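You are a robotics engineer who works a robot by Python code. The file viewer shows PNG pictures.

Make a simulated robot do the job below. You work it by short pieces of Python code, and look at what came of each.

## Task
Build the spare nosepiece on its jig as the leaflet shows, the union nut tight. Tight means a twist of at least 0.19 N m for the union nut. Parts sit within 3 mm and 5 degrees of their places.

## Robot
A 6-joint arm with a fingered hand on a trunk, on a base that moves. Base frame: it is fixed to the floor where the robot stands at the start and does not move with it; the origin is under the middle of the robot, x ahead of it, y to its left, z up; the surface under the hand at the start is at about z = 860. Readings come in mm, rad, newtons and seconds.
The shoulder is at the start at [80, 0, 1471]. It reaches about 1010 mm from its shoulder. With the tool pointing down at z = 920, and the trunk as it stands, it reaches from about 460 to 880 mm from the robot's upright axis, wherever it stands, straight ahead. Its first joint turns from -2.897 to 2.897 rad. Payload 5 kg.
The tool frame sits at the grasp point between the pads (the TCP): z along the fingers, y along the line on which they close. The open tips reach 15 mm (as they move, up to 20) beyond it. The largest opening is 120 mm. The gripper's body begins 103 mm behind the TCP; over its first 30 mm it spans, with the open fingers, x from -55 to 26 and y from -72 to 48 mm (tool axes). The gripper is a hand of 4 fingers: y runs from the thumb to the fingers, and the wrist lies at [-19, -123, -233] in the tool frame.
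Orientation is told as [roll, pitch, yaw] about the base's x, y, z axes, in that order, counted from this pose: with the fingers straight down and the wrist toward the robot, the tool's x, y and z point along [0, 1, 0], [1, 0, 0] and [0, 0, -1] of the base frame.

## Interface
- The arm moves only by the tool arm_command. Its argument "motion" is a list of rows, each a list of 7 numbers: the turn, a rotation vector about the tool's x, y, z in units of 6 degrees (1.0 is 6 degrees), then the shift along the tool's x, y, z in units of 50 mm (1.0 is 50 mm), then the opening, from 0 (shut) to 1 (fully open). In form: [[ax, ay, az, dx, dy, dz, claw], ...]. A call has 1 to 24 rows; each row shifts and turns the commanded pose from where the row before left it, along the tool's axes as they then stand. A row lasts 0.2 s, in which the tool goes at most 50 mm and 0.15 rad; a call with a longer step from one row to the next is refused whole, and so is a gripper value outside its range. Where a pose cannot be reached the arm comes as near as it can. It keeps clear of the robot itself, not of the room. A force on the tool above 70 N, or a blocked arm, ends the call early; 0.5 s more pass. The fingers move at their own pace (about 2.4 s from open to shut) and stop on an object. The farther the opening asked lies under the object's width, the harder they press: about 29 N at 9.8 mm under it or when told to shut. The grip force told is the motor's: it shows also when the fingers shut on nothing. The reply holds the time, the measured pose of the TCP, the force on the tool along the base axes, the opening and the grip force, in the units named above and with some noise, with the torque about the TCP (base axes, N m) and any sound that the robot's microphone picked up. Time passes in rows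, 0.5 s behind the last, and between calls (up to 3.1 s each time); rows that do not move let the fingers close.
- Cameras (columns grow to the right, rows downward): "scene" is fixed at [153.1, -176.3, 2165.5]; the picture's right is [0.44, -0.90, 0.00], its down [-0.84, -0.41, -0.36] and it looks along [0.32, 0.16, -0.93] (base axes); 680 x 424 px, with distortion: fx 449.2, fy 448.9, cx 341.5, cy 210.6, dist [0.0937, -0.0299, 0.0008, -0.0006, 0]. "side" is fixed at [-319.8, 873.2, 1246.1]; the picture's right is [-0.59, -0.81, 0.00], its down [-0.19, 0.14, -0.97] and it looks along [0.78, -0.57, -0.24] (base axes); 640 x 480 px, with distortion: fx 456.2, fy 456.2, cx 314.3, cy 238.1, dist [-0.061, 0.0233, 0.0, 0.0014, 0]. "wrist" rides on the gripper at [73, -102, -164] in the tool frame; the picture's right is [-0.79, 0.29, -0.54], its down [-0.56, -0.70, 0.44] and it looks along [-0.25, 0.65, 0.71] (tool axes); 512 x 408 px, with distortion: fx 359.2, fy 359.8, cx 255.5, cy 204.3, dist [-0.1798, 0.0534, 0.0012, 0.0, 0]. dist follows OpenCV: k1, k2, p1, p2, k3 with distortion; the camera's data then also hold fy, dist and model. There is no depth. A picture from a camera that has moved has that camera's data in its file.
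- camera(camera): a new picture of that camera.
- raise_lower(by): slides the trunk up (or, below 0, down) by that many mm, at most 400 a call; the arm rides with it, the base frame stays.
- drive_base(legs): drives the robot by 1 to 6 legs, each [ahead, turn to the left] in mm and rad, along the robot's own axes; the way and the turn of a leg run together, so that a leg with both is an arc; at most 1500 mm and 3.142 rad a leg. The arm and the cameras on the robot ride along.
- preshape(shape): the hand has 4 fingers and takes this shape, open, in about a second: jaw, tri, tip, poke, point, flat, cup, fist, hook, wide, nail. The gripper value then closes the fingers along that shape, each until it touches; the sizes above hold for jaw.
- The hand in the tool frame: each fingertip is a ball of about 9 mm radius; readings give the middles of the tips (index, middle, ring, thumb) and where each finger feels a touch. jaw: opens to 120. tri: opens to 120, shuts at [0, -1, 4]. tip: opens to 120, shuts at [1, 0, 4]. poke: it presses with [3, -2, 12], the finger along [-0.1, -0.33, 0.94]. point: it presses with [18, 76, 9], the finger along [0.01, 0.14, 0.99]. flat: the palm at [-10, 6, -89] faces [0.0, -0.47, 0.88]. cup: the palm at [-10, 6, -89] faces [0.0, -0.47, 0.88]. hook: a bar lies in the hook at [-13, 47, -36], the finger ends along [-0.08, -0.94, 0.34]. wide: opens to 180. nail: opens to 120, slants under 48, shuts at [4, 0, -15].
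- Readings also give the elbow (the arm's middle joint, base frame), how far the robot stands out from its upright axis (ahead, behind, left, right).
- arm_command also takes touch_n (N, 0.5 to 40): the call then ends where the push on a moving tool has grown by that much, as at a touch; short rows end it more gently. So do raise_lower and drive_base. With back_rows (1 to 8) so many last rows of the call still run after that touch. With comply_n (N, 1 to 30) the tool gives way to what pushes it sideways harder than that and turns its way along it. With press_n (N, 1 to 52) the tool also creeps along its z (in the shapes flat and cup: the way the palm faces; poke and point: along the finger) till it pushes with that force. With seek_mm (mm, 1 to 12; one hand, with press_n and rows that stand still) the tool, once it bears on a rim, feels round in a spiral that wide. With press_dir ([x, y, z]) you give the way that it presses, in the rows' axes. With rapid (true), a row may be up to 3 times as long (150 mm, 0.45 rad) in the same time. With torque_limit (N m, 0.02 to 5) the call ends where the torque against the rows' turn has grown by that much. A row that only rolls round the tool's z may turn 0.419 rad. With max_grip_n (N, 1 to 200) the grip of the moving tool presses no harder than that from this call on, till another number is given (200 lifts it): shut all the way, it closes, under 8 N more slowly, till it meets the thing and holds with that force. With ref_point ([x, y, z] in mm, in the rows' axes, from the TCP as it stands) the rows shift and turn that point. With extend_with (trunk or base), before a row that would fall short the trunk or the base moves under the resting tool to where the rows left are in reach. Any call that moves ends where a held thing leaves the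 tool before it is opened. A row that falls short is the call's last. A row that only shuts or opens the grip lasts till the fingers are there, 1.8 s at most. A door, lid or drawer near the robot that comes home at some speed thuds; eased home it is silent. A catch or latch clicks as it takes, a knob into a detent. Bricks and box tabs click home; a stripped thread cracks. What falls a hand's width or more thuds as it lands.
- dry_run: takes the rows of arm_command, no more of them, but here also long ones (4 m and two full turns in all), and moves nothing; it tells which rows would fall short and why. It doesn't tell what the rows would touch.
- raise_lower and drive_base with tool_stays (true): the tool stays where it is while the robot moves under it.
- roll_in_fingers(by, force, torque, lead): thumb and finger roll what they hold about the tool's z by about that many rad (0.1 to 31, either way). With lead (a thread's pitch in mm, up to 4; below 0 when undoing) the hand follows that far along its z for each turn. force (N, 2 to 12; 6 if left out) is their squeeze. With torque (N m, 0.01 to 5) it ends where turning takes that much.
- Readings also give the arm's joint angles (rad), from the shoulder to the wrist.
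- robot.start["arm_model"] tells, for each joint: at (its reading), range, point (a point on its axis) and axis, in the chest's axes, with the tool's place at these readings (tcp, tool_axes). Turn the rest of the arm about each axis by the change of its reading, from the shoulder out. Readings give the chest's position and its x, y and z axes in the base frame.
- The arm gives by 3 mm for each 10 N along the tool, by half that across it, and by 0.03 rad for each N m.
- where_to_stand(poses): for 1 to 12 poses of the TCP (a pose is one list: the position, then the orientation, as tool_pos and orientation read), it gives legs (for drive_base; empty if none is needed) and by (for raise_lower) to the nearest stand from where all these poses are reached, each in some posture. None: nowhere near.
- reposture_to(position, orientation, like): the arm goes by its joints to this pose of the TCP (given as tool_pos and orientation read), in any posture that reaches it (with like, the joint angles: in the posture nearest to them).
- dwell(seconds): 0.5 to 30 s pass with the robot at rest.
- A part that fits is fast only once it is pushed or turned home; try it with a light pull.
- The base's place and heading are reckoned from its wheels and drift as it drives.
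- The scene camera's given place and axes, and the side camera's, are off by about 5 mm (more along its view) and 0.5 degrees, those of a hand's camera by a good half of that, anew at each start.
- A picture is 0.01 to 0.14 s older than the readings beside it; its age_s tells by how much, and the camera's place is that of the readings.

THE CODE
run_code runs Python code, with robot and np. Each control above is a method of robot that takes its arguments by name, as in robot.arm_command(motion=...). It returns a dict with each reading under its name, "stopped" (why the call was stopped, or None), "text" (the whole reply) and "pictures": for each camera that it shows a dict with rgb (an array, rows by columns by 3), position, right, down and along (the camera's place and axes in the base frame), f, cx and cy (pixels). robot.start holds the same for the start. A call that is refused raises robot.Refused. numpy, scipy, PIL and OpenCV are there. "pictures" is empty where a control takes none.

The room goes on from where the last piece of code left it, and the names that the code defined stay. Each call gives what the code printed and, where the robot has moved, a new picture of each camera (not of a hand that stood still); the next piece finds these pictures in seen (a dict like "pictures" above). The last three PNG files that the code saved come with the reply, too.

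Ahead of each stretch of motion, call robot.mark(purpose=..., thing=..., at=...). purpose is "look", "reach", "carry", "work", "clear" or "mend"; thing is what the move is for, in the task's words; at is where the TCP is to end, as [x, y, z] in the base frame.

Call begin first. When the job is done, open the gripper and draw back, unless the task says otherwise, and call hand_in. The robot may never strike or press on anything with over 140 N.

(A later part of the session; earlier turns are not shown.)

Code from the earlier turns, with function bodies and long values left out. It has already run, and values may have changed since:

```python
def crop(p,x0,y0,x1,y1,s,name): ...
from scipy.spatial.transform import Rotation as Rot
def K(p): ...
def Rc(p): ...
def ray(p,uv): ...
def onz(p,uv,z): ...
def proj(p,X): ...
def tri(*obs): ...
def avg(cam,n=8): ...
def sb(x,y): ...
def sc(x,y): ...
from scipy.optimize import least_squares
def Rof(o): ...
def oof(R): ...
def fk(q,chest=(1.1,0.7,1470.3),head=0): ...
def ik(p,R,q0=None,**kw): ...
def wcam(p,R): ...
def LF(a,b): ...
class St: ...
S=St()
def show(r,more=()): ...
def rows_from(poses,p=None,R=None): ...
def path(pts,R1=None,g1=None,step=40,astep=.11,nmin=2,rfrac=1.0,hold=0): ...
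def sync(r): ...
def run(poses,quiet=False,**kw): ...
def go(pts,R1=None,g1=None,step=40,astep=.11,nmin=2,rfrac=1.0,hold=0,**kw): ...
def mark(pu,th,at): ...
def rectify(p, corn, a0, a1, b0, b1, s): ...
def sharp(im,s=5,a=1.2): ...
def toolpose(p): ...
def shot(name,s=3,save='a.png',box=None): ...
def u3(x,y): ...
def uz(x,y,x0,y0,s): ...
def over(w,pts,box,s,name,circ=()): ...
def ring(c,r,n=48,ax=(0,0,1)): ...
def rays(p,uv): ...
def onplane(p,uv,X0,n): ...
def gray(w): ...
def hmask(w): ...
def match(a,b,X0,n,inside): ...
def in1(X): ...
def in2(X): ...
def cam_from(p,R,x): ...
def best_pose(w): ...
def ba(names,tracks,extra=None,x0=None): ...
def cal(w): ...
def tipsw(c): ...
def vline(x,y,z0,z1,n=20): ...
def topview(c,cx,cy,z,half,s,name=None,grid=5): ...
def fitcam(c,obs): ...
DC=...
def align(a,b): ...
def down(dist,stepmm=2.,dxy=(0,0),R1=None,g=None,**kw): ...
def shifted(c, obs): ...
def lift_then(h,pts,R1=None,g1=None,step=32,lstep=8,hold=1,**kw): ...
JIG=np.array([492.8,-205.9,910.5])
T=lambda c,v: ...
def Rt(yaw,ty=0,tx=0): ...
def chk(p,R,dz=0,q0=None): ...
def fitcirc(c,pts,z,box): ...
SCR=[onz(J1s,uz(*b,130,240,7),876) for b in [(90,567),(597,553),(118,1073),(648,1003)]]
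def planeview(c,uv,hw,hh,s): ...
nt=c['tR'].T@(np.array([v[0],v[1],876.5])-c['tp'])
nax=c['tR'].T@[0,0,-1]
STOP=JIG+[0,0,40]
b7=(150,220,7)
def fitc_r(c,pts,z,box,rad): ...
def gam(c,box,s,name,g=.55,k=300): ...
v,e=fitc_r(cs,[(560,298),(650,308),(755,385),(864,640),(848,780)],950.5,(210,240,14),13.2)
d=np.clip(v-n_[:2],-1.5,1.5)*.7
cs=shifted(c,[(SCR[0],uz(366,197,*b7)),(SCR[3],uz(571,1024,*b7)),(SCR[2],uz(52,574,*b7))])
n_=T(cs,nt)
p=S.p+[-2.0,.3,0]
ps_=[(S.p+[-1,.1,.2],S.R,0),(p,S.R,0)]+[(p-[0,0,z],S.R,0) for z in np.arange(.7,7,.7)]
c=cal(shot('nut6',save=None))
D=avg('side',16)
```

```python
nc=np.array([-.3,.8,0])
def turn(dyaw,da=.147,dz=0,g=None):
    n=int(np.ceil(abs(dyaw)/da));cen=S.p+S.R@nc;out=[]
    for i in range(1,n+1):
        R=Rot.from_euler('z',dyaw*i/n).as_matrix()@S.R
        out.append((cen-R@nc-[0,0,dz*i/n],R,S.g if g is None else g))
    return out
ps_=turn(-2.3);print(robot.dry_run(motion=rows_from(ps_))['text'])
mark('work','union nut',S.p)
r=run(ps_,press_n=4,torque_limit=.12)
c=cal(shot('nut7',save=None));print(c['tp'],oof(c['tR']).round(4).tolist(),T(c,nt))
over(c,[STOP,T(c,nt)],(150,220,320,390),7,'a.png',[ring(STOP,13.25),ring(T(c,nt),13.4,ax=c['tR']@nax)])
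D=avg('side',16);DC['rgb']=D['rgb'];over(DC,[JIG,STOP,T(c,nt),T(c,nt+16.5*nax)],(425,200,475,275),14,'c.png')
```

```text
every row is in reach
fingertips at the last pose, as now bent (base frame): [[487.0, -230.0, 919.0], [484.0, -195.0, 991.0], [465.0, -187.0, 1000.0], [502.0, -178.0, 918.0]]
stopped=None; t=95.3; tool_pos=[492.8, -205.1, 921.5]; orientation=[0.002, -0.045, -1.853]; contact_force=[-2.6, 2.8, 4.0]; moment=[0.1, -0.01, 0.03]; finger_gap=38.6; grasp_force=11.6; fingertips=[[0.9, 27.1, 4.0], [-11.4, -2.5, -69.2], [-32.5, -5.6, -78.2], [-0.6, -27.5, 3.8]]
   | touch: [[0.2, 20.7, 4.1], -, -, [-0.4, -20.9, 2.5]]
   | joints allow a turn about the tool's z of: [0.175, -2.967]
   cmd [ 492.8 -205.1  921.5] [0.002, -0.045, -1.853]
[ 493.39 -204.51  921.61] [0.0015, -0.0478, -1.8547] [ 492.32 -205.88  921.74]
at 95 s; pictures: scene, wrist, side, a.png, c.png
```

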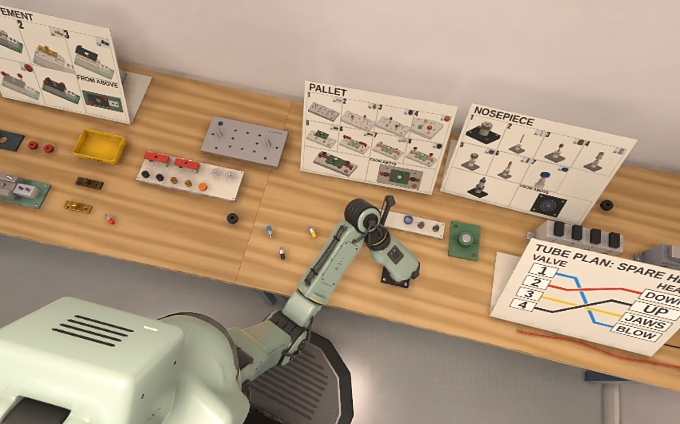

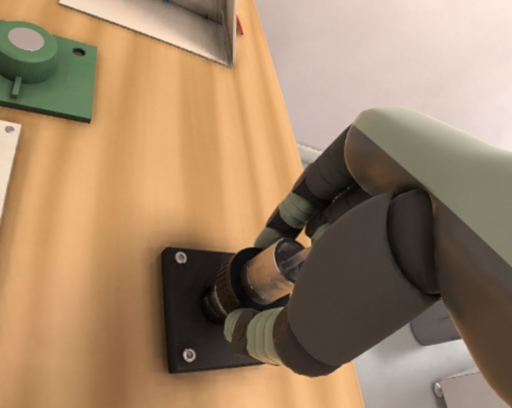

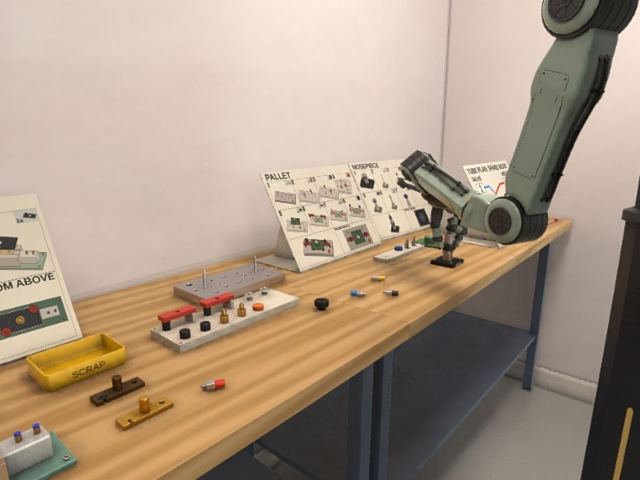

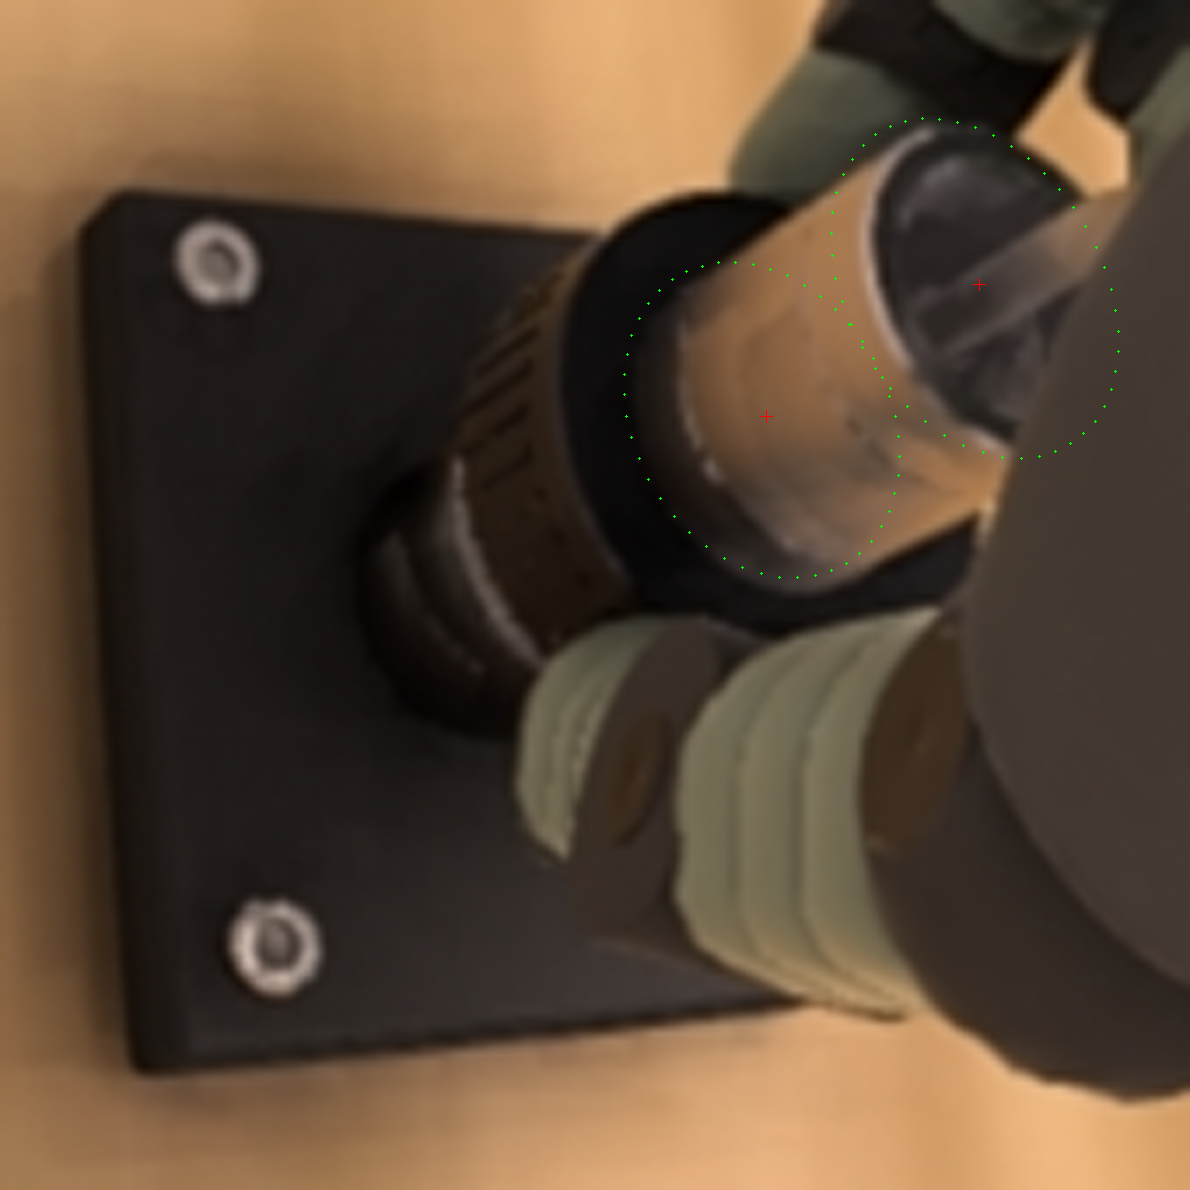

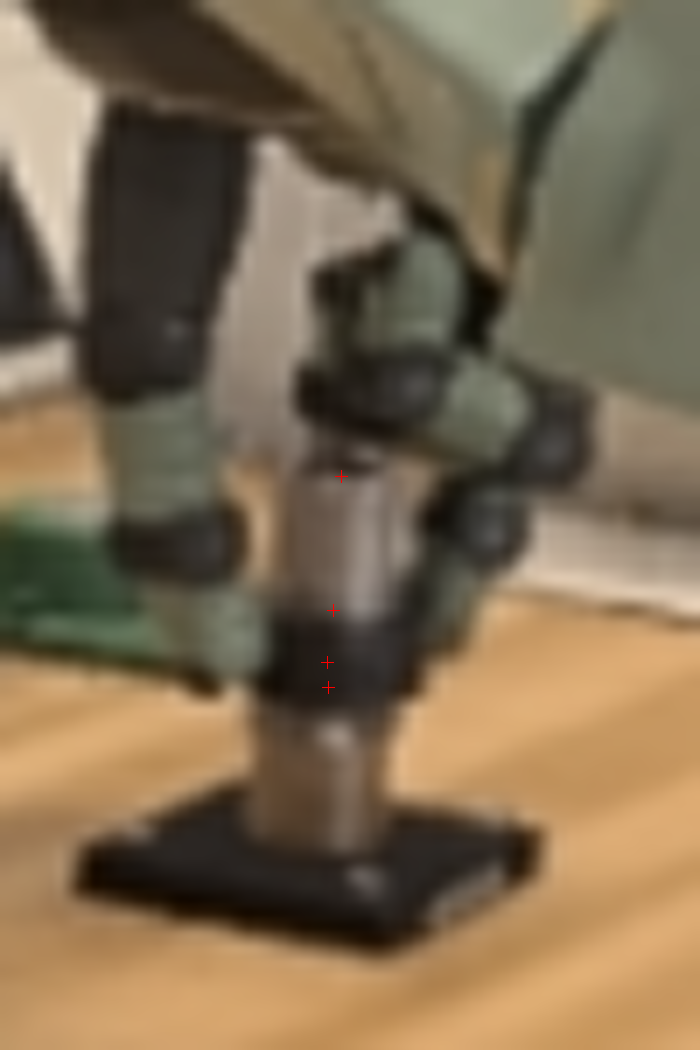

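```python
AX=np.array([492.8,-205.6])
mark('work','union nut',[AX[0],AX[1],920])
p0=S.p.copy()
run([(p0+[-.4,.2,.6],S.R,52/120)],quiet=True)
Rr=Rt(-.35,.04,.02)
pe=np.r_[AX,916.3]-Rr@[.2,-.4,4]
r=run(path([pe],Rr,52/120,astep=.148,hold=1))
c=cal(shot('nut8',save=None));print(c['tp'],pe)
over(c,[STOP],(150,220,320,390),7,'a.png',[ring(STOP,13.25),ring(np.r_[AX,920.5],20.7),ring(np.r_[AX,904],20.7)])
```

```text
stopped=None; t=100.2; tool_pos=[495.5, -206.8, 924.1]; orientation=[0.037, -0.03, -0.349]; contact_force=[-1.4, -2.3, 8.4]; moment=[-0.04, -0.06, -0.04]; finger_gap=53.1; grasp_force=0.0; fingertips=[[0.1, 34.9, 3.6], [-10.8, -4.1, -54.7], [-32.7, -9.1, -64.6], [0.0, -36.2, 3.1]]
   | touch: [-, [-7.4, 3.6, -28.1], -, -]
   | joints allow a turn about the tool's z of: [1.571, -1.571]
   cmd [ 492.98 -206.05  920.3 ] [0.04, -0.02, -0.35]
[ 495.46 -207.72  923.97] [ 492.98 -206.05  920.3 ]
at 100 s; pictures: scene, wrist, side, a.png
```

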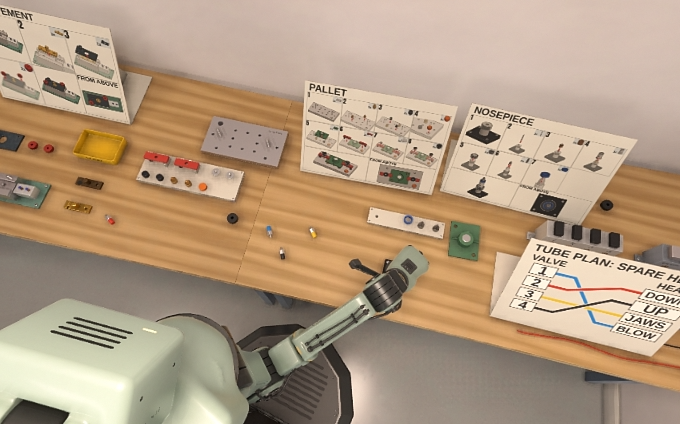

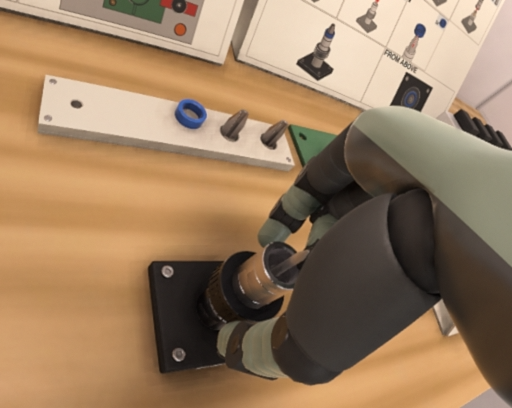

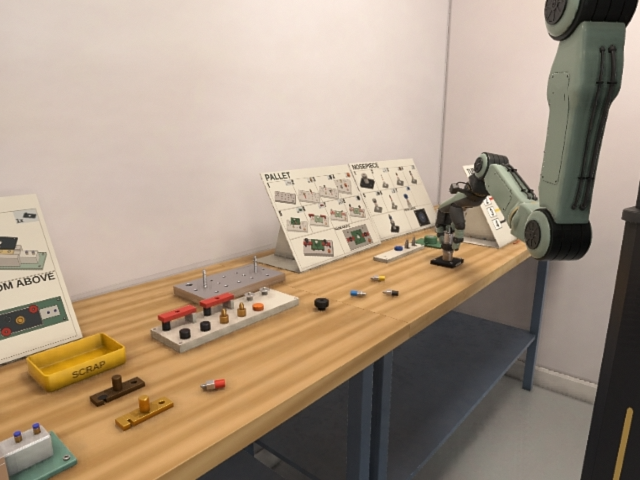

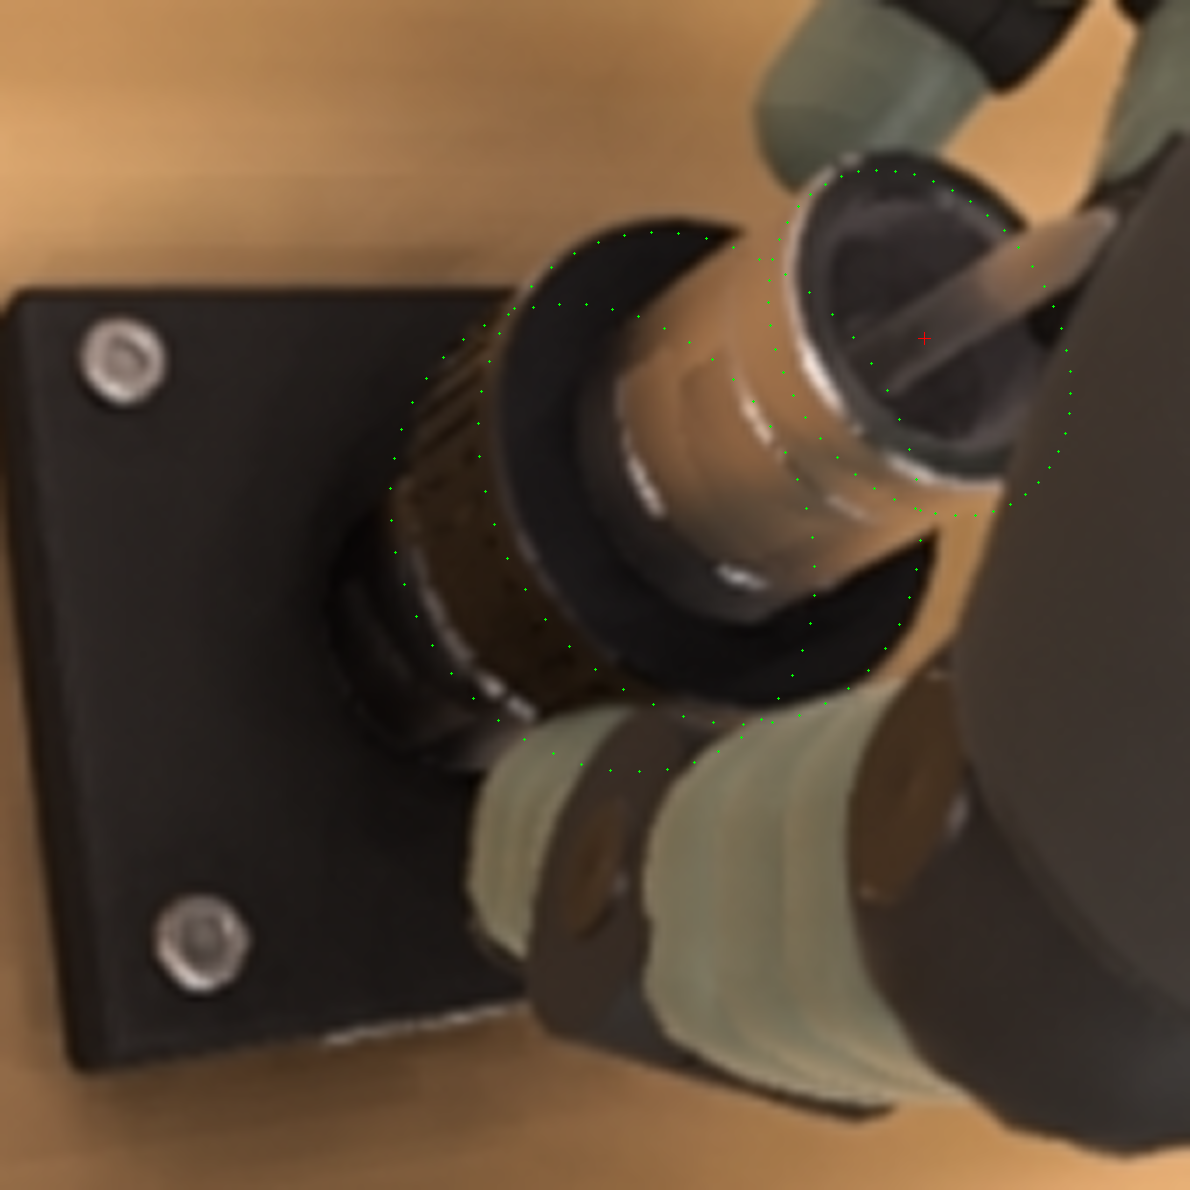

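```python
sync(S.r)
Ra=Rof([0,0,1.05])
pu=np.r_[AX,972]-Ra@[9,0,0]
mark('mend','union nut',pu)
ps_=[(S.p+[0,0,z],S.R,56/120) for z in (3,10)]
p0=S.p.copy();S.p=ps_[-1][0].copy();ps_+=path([S.p+[0,0,25],pu],Ra,56/120,astep=.148);S.p=p0
d=robot.dry_run(motion=rows_from(ps_))['text'];print(d)
if d.startswith('every'):
    r=run(ps_)
    r=robot.preshape(shape='tri');show(r);S.r=r;S.g=1
    c=cal(shot('nut9'));print(c['tp'],pu)
    D=avg('side',16);DC['rgb']=D['rgb'];over(DC,[JIG,STOP],(415,190,485,275),12,'c.png')
```

```text
every row is in reach
fingertips at the last pose, as now bent (base frame): [[517.0, -179.0, 963.0], [508.0, -218.0, 1022.0], [525.0, -234.0, 1031.0], [482.0, -240.0, 964.0]]
stopped=None; t=103.2; tool_pos=[502.2, -208.3, 962.7]; orientation=[0.006, -0.003, 1.017]; contact_force=[-0.4, 0.0, 0.4]; moment=[0.03, 0.01, 0.01]; finger_gap=57.2; grasp_force=0.1; fingertips=[[-0.6, 36.7, 3.5], [-11.6, -4.3, -54.9], [-32.7, -9.1, -64.6], [-0.5, -38.1, 3.2]]
   | joints allow a turn about the tool's z of: [2.793, 0.0]
   cmd [ 500.61 -210.08  972.  ] [0.0, 0.0, 1.05]
stopped=None; t=104.1; tool_pos=[502.3, -208.5, 962.7]; orientation=[0.005, -0.002, 1.012]; contact_force=[0.4, 0.6, 0.0]; moment=[0.0, 0.0, 0.01]; finger_gap=112.3; grasp_force=0.1; fingertips=[[11.7, 67.9, 3.1], [-10.8, 64.0, 5.0], [-32.7, -9.1, -64.6], [0.0, -69.2, 1.8]]
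[ 501.71 -210.69  963.14] [ 500.61 -210.08  972.  ]
at 104 s; pictures: scene, wrist, side, a.png, c.png
```

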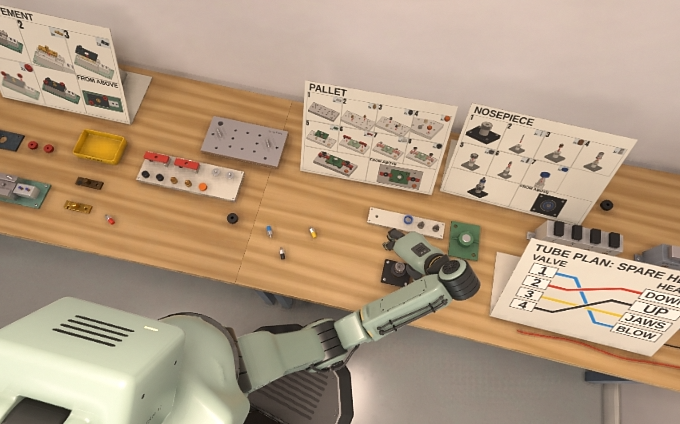

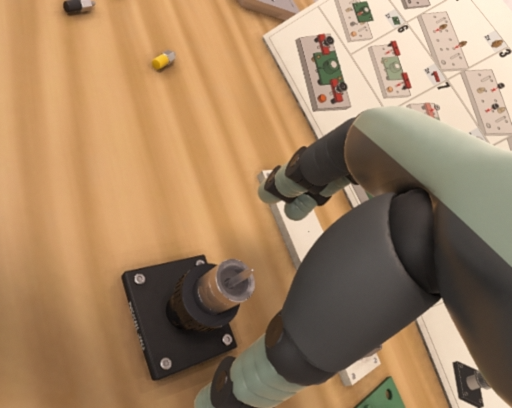

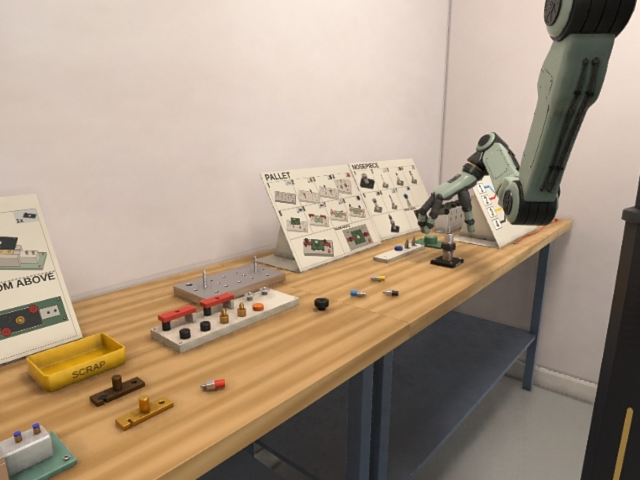

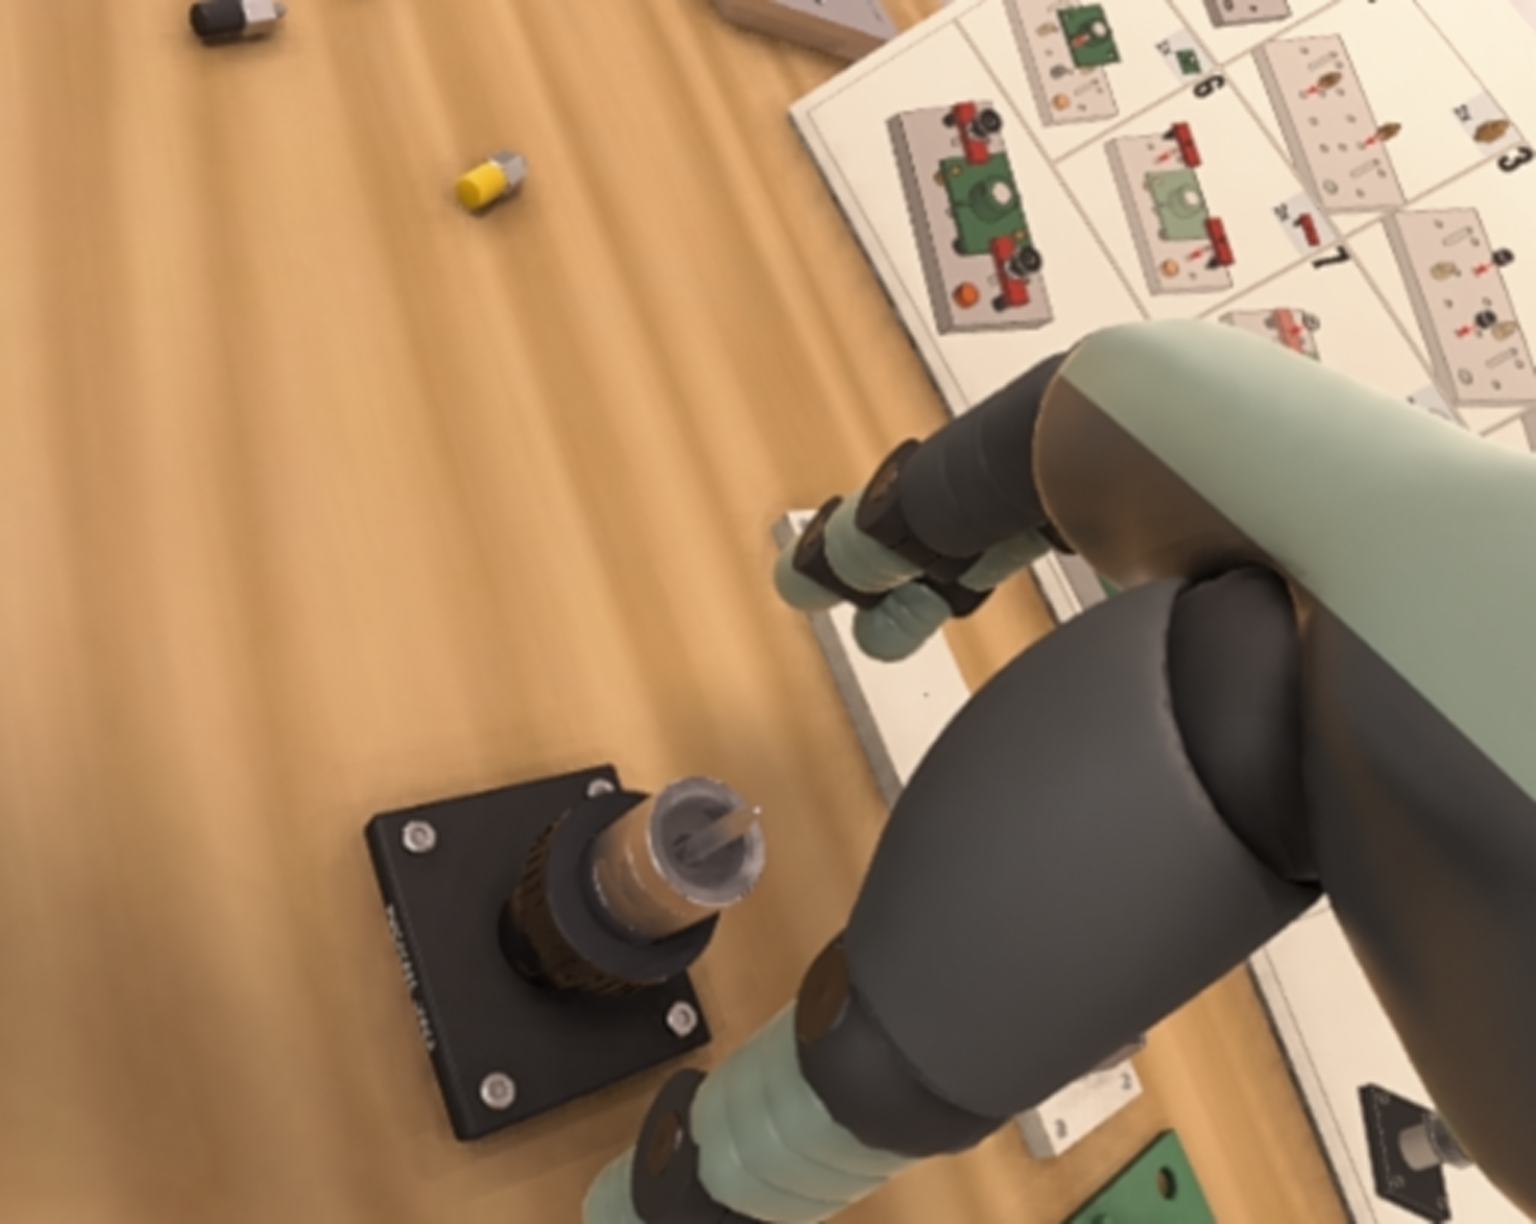

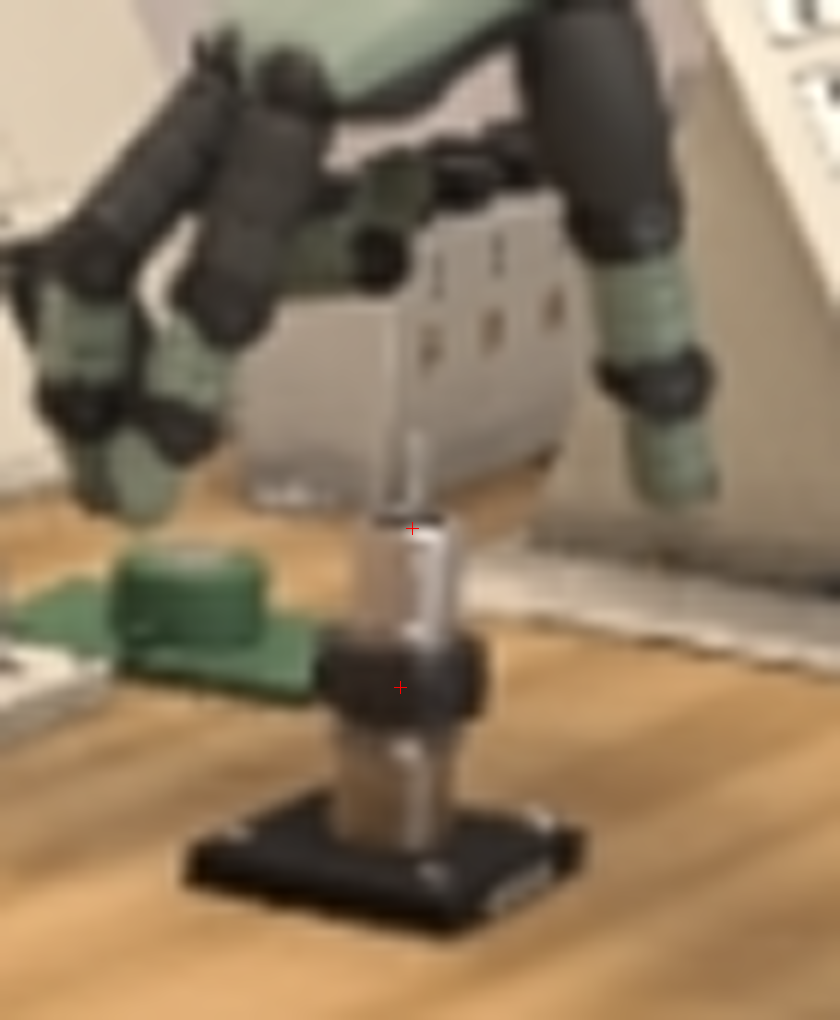

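```python
import re,ast
rng=np.random.default_rng(0)
def getcmd(n=10):
    ft=np.array(S.r['fingertips']);obs=[]
    for i in range(n):
        d=rng.uniform(-2,2,3);row=[0,0,0,*(d/50),S.g]
        t=robot.dry_run(motion=[[float(x) for x in row]])['text']
        P_=np.array(ast.literal_eval(re.search(r'\(base frame\): (\[\[.*\]\])',t).group(1)));obs.append((d,P_))
    R1=Rof(S.r['orientation'])
    def f(x):
        R=Rot.from_rotvec(x[3:]).as_matrix()@R1
        return np.concatenate([((ft+d)@R.T+x[:3]-P_).ravel() for d,P_ in obs])
    s=least_squares(f,np.r_[S.r['tool_pos'],0,0,0]);return s.x[:3],Rot.from_rotvec(s.x[3:]).as_matrix()@R1,s.fun.std(),t
pc,Rc_,e,t=getcmd();print(pc,oof(Rc_).round(4).tolist(),e,t);print(S.r['joint angles'],S.r['chest position'])
crop(c,160,245,270,345,12,'a.png');gam(c,(160,245,270,345),12,'b.png')
```

```text
[ 501.83 -208.32  963.57] [-0.0035, -0.0046, 1.0169] 1.547336604673316 every row is in reach
fingertips at the last pose, as now bent (base frame): [[525.0, -144.0, 959.0], [546.0, -155.0, 959.0], [523.0, -233.0, 1028.0], [463.0, -267.0, 961.0]]
[0.714, 0.335, 0.0, 1.672, 0.719, -2.011, -1.41] [0.4, -0.8, 1460.7]
at 104 s; pictures: scene, wrist, side, a.png, b.png
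```

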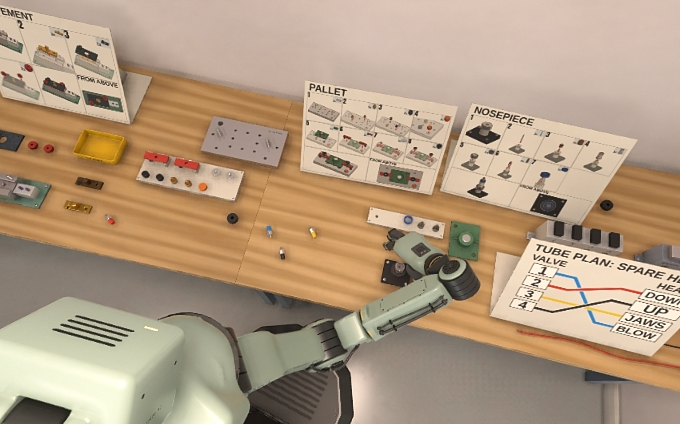

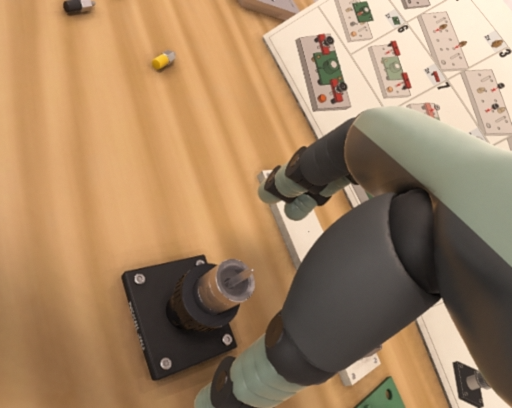

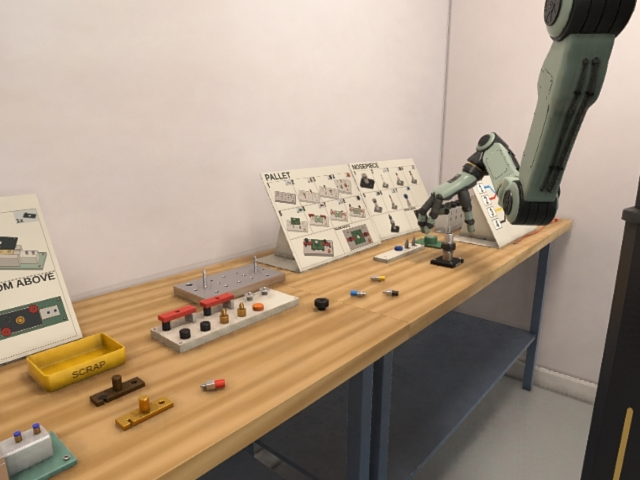

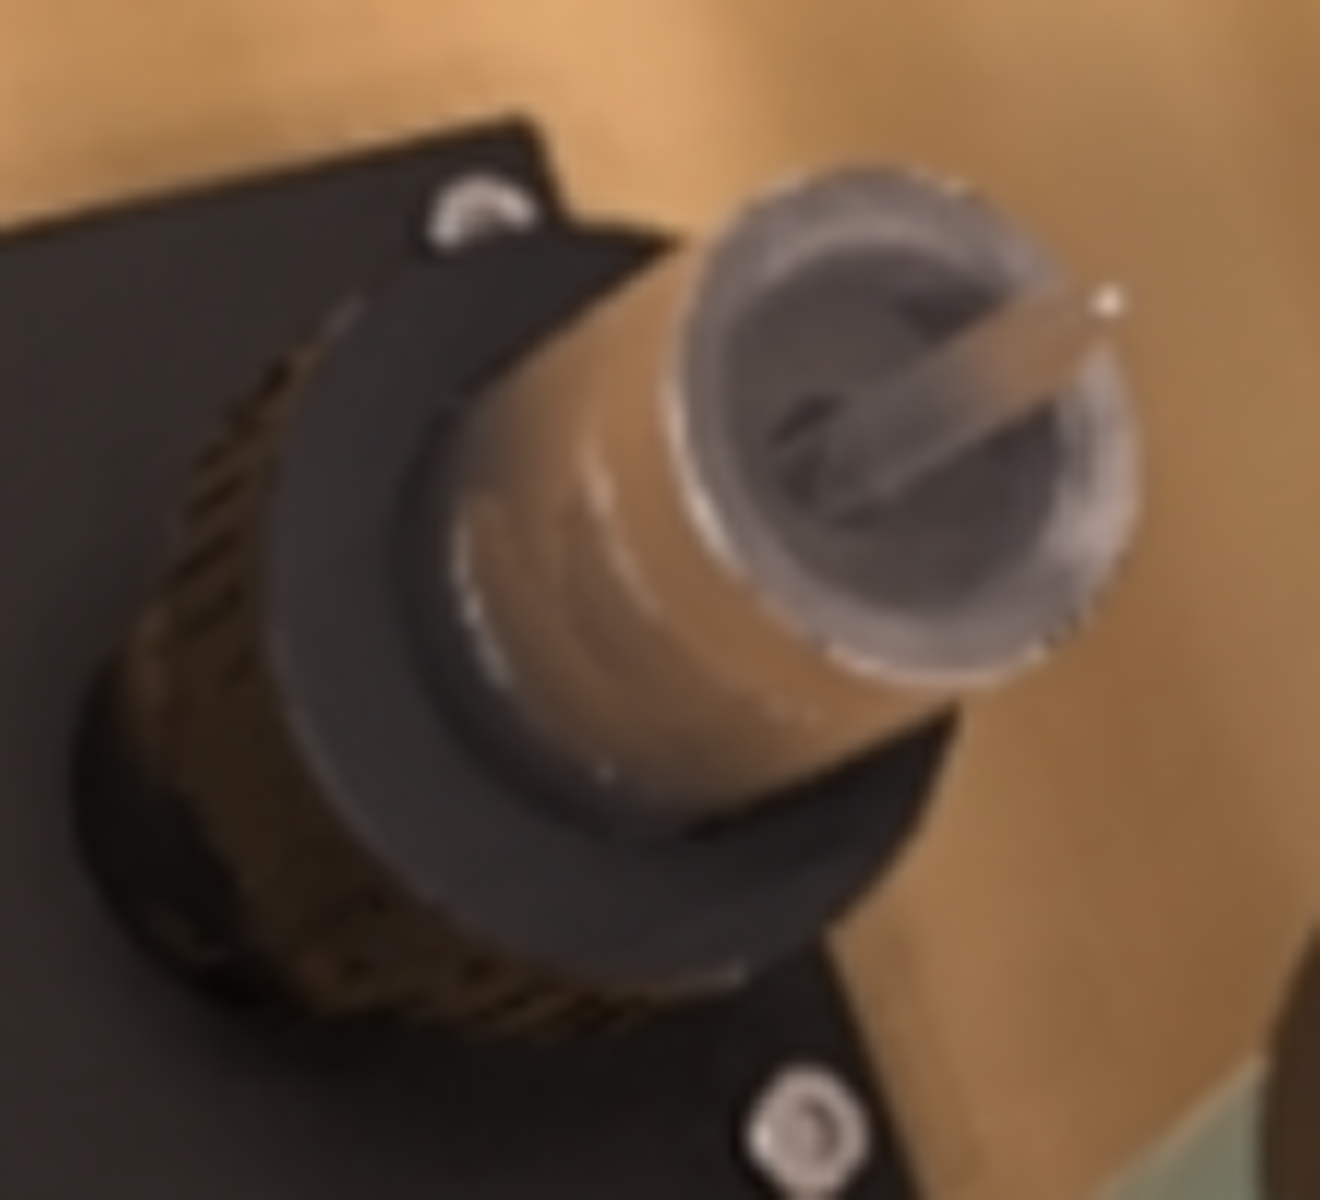

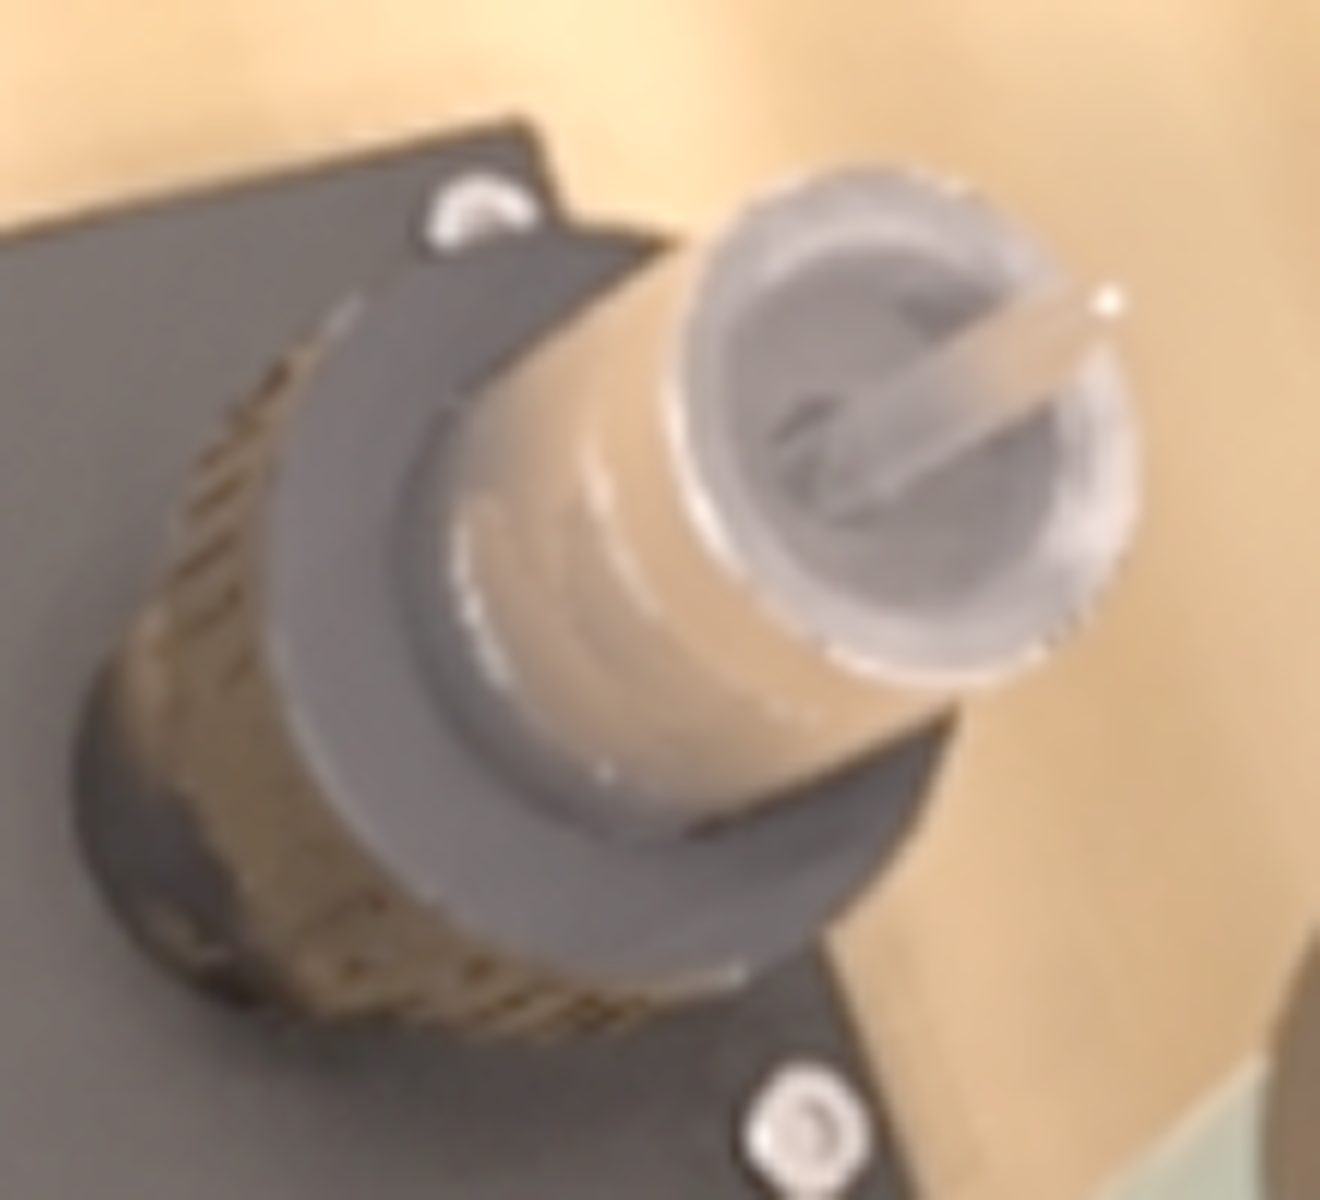

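```python
b12=(160,245,12)
cs=shifted(c,[(SCR[2],u3(418,836)),(SCR[3],u3(498,1090)),(SCR[1],uz(807,1130,*b12)),(SCR[0],uz(485,232,*b12))])
def fitz(c,pts,box,rad,z0):
    def f(v):
        X=np.array([onz(c,uz(x,y,*box),v[0]) for x,y in pts])[:,:2];return np.r_[np.linalg.norm(X-AX-v[2]*perp,axis=1)-v[1],(v[1]-rad)*.3]
    h=AX-c['position'][:2];h/=np.linalg.norm(h);perp=np.array([-h[1],h[0]])
    s=least_squares(f,[z0,rad,0]);return s.x,np.abs(s.fun).max().round(2)
print('nut top',fitz(cs,[(268,560),(345,315),(600,222),(420,890),(640,985),(880,880),(958,720)],b12,20.7,920))
print('sleeve top',fitz(cs,[(665,370),(870,163),(1142,460),(950,692),(760,605),(1085,610),(745,200)],b12,13.2,950))
print('socket rim',fitz(cs,[(722,370),(1062,450),(930,620),(780,530)],b12,9.5,950))
print('socket floor hole',fitz(cs,[(772,450),(830,398),(850,528),(795,505)],b12,3.6,944))
print('bit tip',fitz(cs,[(1108,300)],b12,0,972))
S.p,S.R=pc,Rof([0,0,oof(Rc_)[2]]);S.R=Rc_
Ra=Rof([0,0,1.05])
pe=np.r_[AX,917.5]-Ra@[0,0,0]
mark('work','union nut',pe)
ps_=path([pe+[0,0,22],pe],Ra,56/120,step=14,nmin=6,hold=1)
d=robot.dry_run(motion=rows_from(ps_))['text'];print(d)
if d.startswith('every'):
    r=run(ps_,touch_n=5)
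    c=cal(shot('nut10',save=None));print(c['tp'],pe)
    over(c,[STOP]+[T(c,t) for t in r['fingertips']],(150,200,340,390),6,'a.png',[ring(STOP,13.25),ring(np.r_[AX,920.5],20.7),ring(np.r_[AX,904],20.7)])
```

```text
shift [-0.54  1.5  -0.29] [-0.   0.1 -0.3 -0.4 -0.1  0.2  0.3  0. ]
nut top (array([923.  ,  20.77,  -0.03]), np.float64(0.29))
sleeve top (array([953.61,  13.03,   0.2 ]), np.float64(0.38))
socket rim (array([952.7 ,   9.36,   0.29]), np.float64(0.41))
socket floor hole (array([946.11,   3.33,   0.26]), np.float64(0.08))
bit tip (array([971.76,   0.  ,   0.2 ]), np.float64(0.0))
every row is in reach
fingertips at the last pose, as now bent (base frame): [[515.0, -142.0, 913.0], [536.0, -152.0, 914.0], [516.0, -231.0, 983.0], [457.0, -266.0, 916.0]]
stopped=None; t=106.6; tool_pos=[491.4, -206.0, 917.6]; orientation=[0.012, 0.005, 1.041]; contact_force=[0.4, 0.0, -0.2]; moment=[-0.02, -0.01, 0.01]; finger_gap=56.1; grasp_force=0.1; fingertips=[[11.0, 36.7, 5.3], [-11.2, 37.1, 4.3], [-32.6, -8.1, -65.1], [0.2, -38.6, 3.7]]
   | joints allow a turn about the tool's z of: [2.967, 0.0]
   cmd [ 492.8 -205.6  917.5] [0.0, 0.0, 1.05]
[ 491.15 -207.22  918.43] [ 492.8 -205.6  917.5]
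at 107 s; pictures: scene, wrist, side, a.png
```

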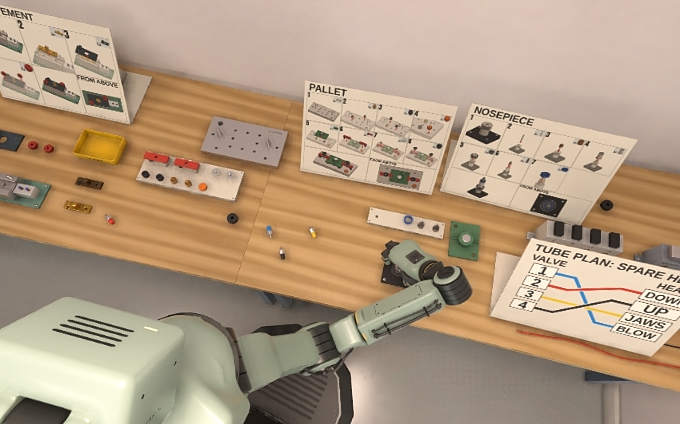

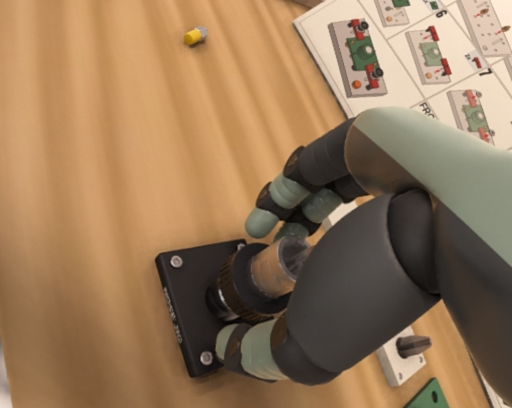

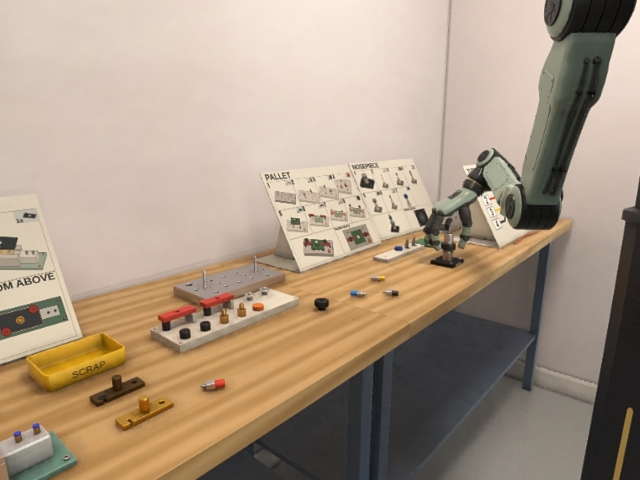

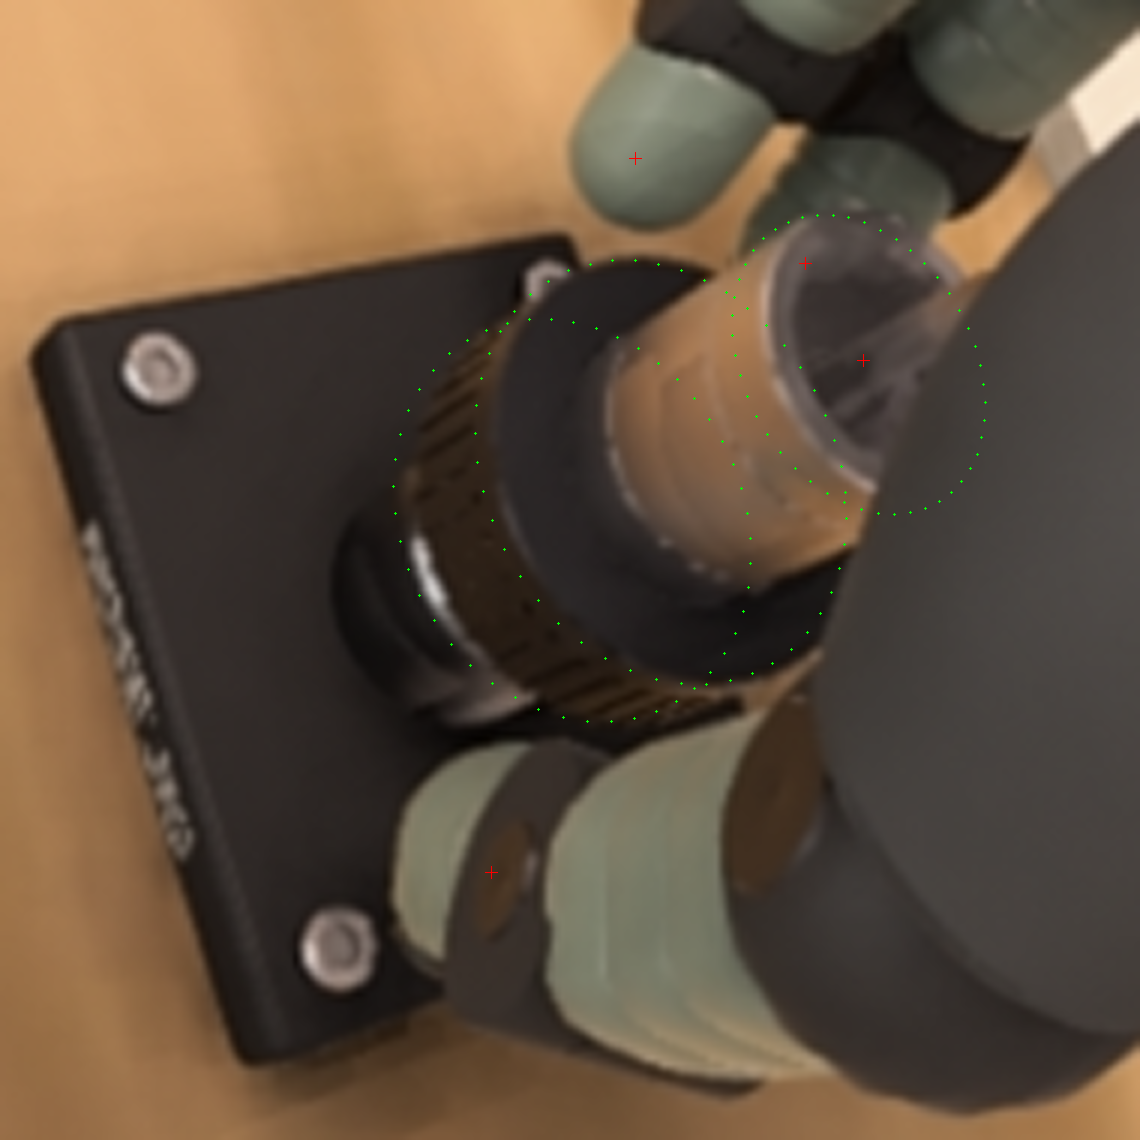

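```python
S.p=(np.array(S.r['tool_pos'])+c['tp'])/2;S.R=Rof(S.r['orientation'])
Ra=Rof([0,0,1.04]);pe=np.r_[AX,917.5]
mark('work','union nut',pe)
r=run([(pe,Ra,46/120),(pe,Ra,0),(pe,Ra,0),(pe,Ra,0)],max_grip_n=10)
def roll_rows(ang,da,g,dz=0,ramp=True):
    n=int(np.ceil(abs(ang)/da))+1;v=np.ones(n);v[0]=.5;v[-1]=.5;v/=v.sum()
    return [[0,0,float(ang*k/np.radians(6)),0,0,float(dz*k/50),g] for k in v]
def roll(ang,da,g,dz=0,pre=[],post=[],**kw):
    rows=pre+roll_rows(ang,da,g,dz)+post;r=robot.arm_command(motion=rows,**kw);S.r=r;S.g=rows[-1][6];sync(r);show(r);return r
if abs(r['finger_gap']-40)<8 and np.linalg.norm(r['contact_force'])<8:
    print(robot.dry_run(motion=roll_rows(2.9,.25,0,.7))['text'])
    r=roll(2.9,.25,0,dz=.7,torque_limit=.14)
    c=cal(shot('nut11',save=None));print(c['tp'])
    over(c,[STOP]+[T(c,t) for t in r['fingertips']],(150,200,340,390),6,'a.png',[ring(STOP,13.25),ring(np.r_[AX,920.5],20.7),ring(np.r_[AX,904],20.7)])
```

```text
stopped=None; t=108.5; tool_pos=[493.3, -205.1, 918.5]; orientation=[-0.005, -0.003, 1.041]; contact_force=[-0.2, -0.5, 0.3]; moment=[0.01, -0.02, -0.02]; finger_gap=34.7; grasp_force=7.1; fingertips=[[10.2, 24.3, 5.3], [-11.1, 23.5, 4.1], [-33.6, -8.4, -70.8], [-0.1, -28.7, 2.6]]
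   | mean force: [0.64, 0.2, 0.39]
   | touch: [[9.7, 18.5, 5.3], [-7.2, 18.2, 3.7], -, [-0.2, -21.4, 2.3]]
   | joints allow a turn about the tool's z of: [2.967, -0.175]
   cmd [ 492.8 -205.6  917.5] [0.0, 0.0, 1.04]
every row is in reach
fingertips at the last pose, as now bent (base frame): [[497.0, -232.0, 911.0], [476.0, -225.0, 912.0], [464.0, -188.0, 987.0], [502.0, -177.0, 913.0]]
stopped=None; t=111.5; tool_pos=[491.6, -205.2, 917.5]; orientation=[0.008, 0.002, -1.854]; contact_force=[-2.5, 2.1, 0.4]; moment=[-0.02, 0.03, 0.05]; finger_gap=33.7; grasp_force=10.1; fingertips=[[10.5, 24.4, 4.1], [-10.6, 23.0, 3.1], [-33.3, -5.6, -77.1], [-1.6, -29.3, 2.9]]
   | touch: [[8.0, 17.9, 4.0], [-8.2, 17.8, 4.8], -, [-1.6, -22.2, 3.1]]
   | joints allow a turn about the tool's z of: [0.175, -2.967]
[ 491.56 -207.02  917.34]
at 112 s; pictures: scene, wrist, side, a.png
```

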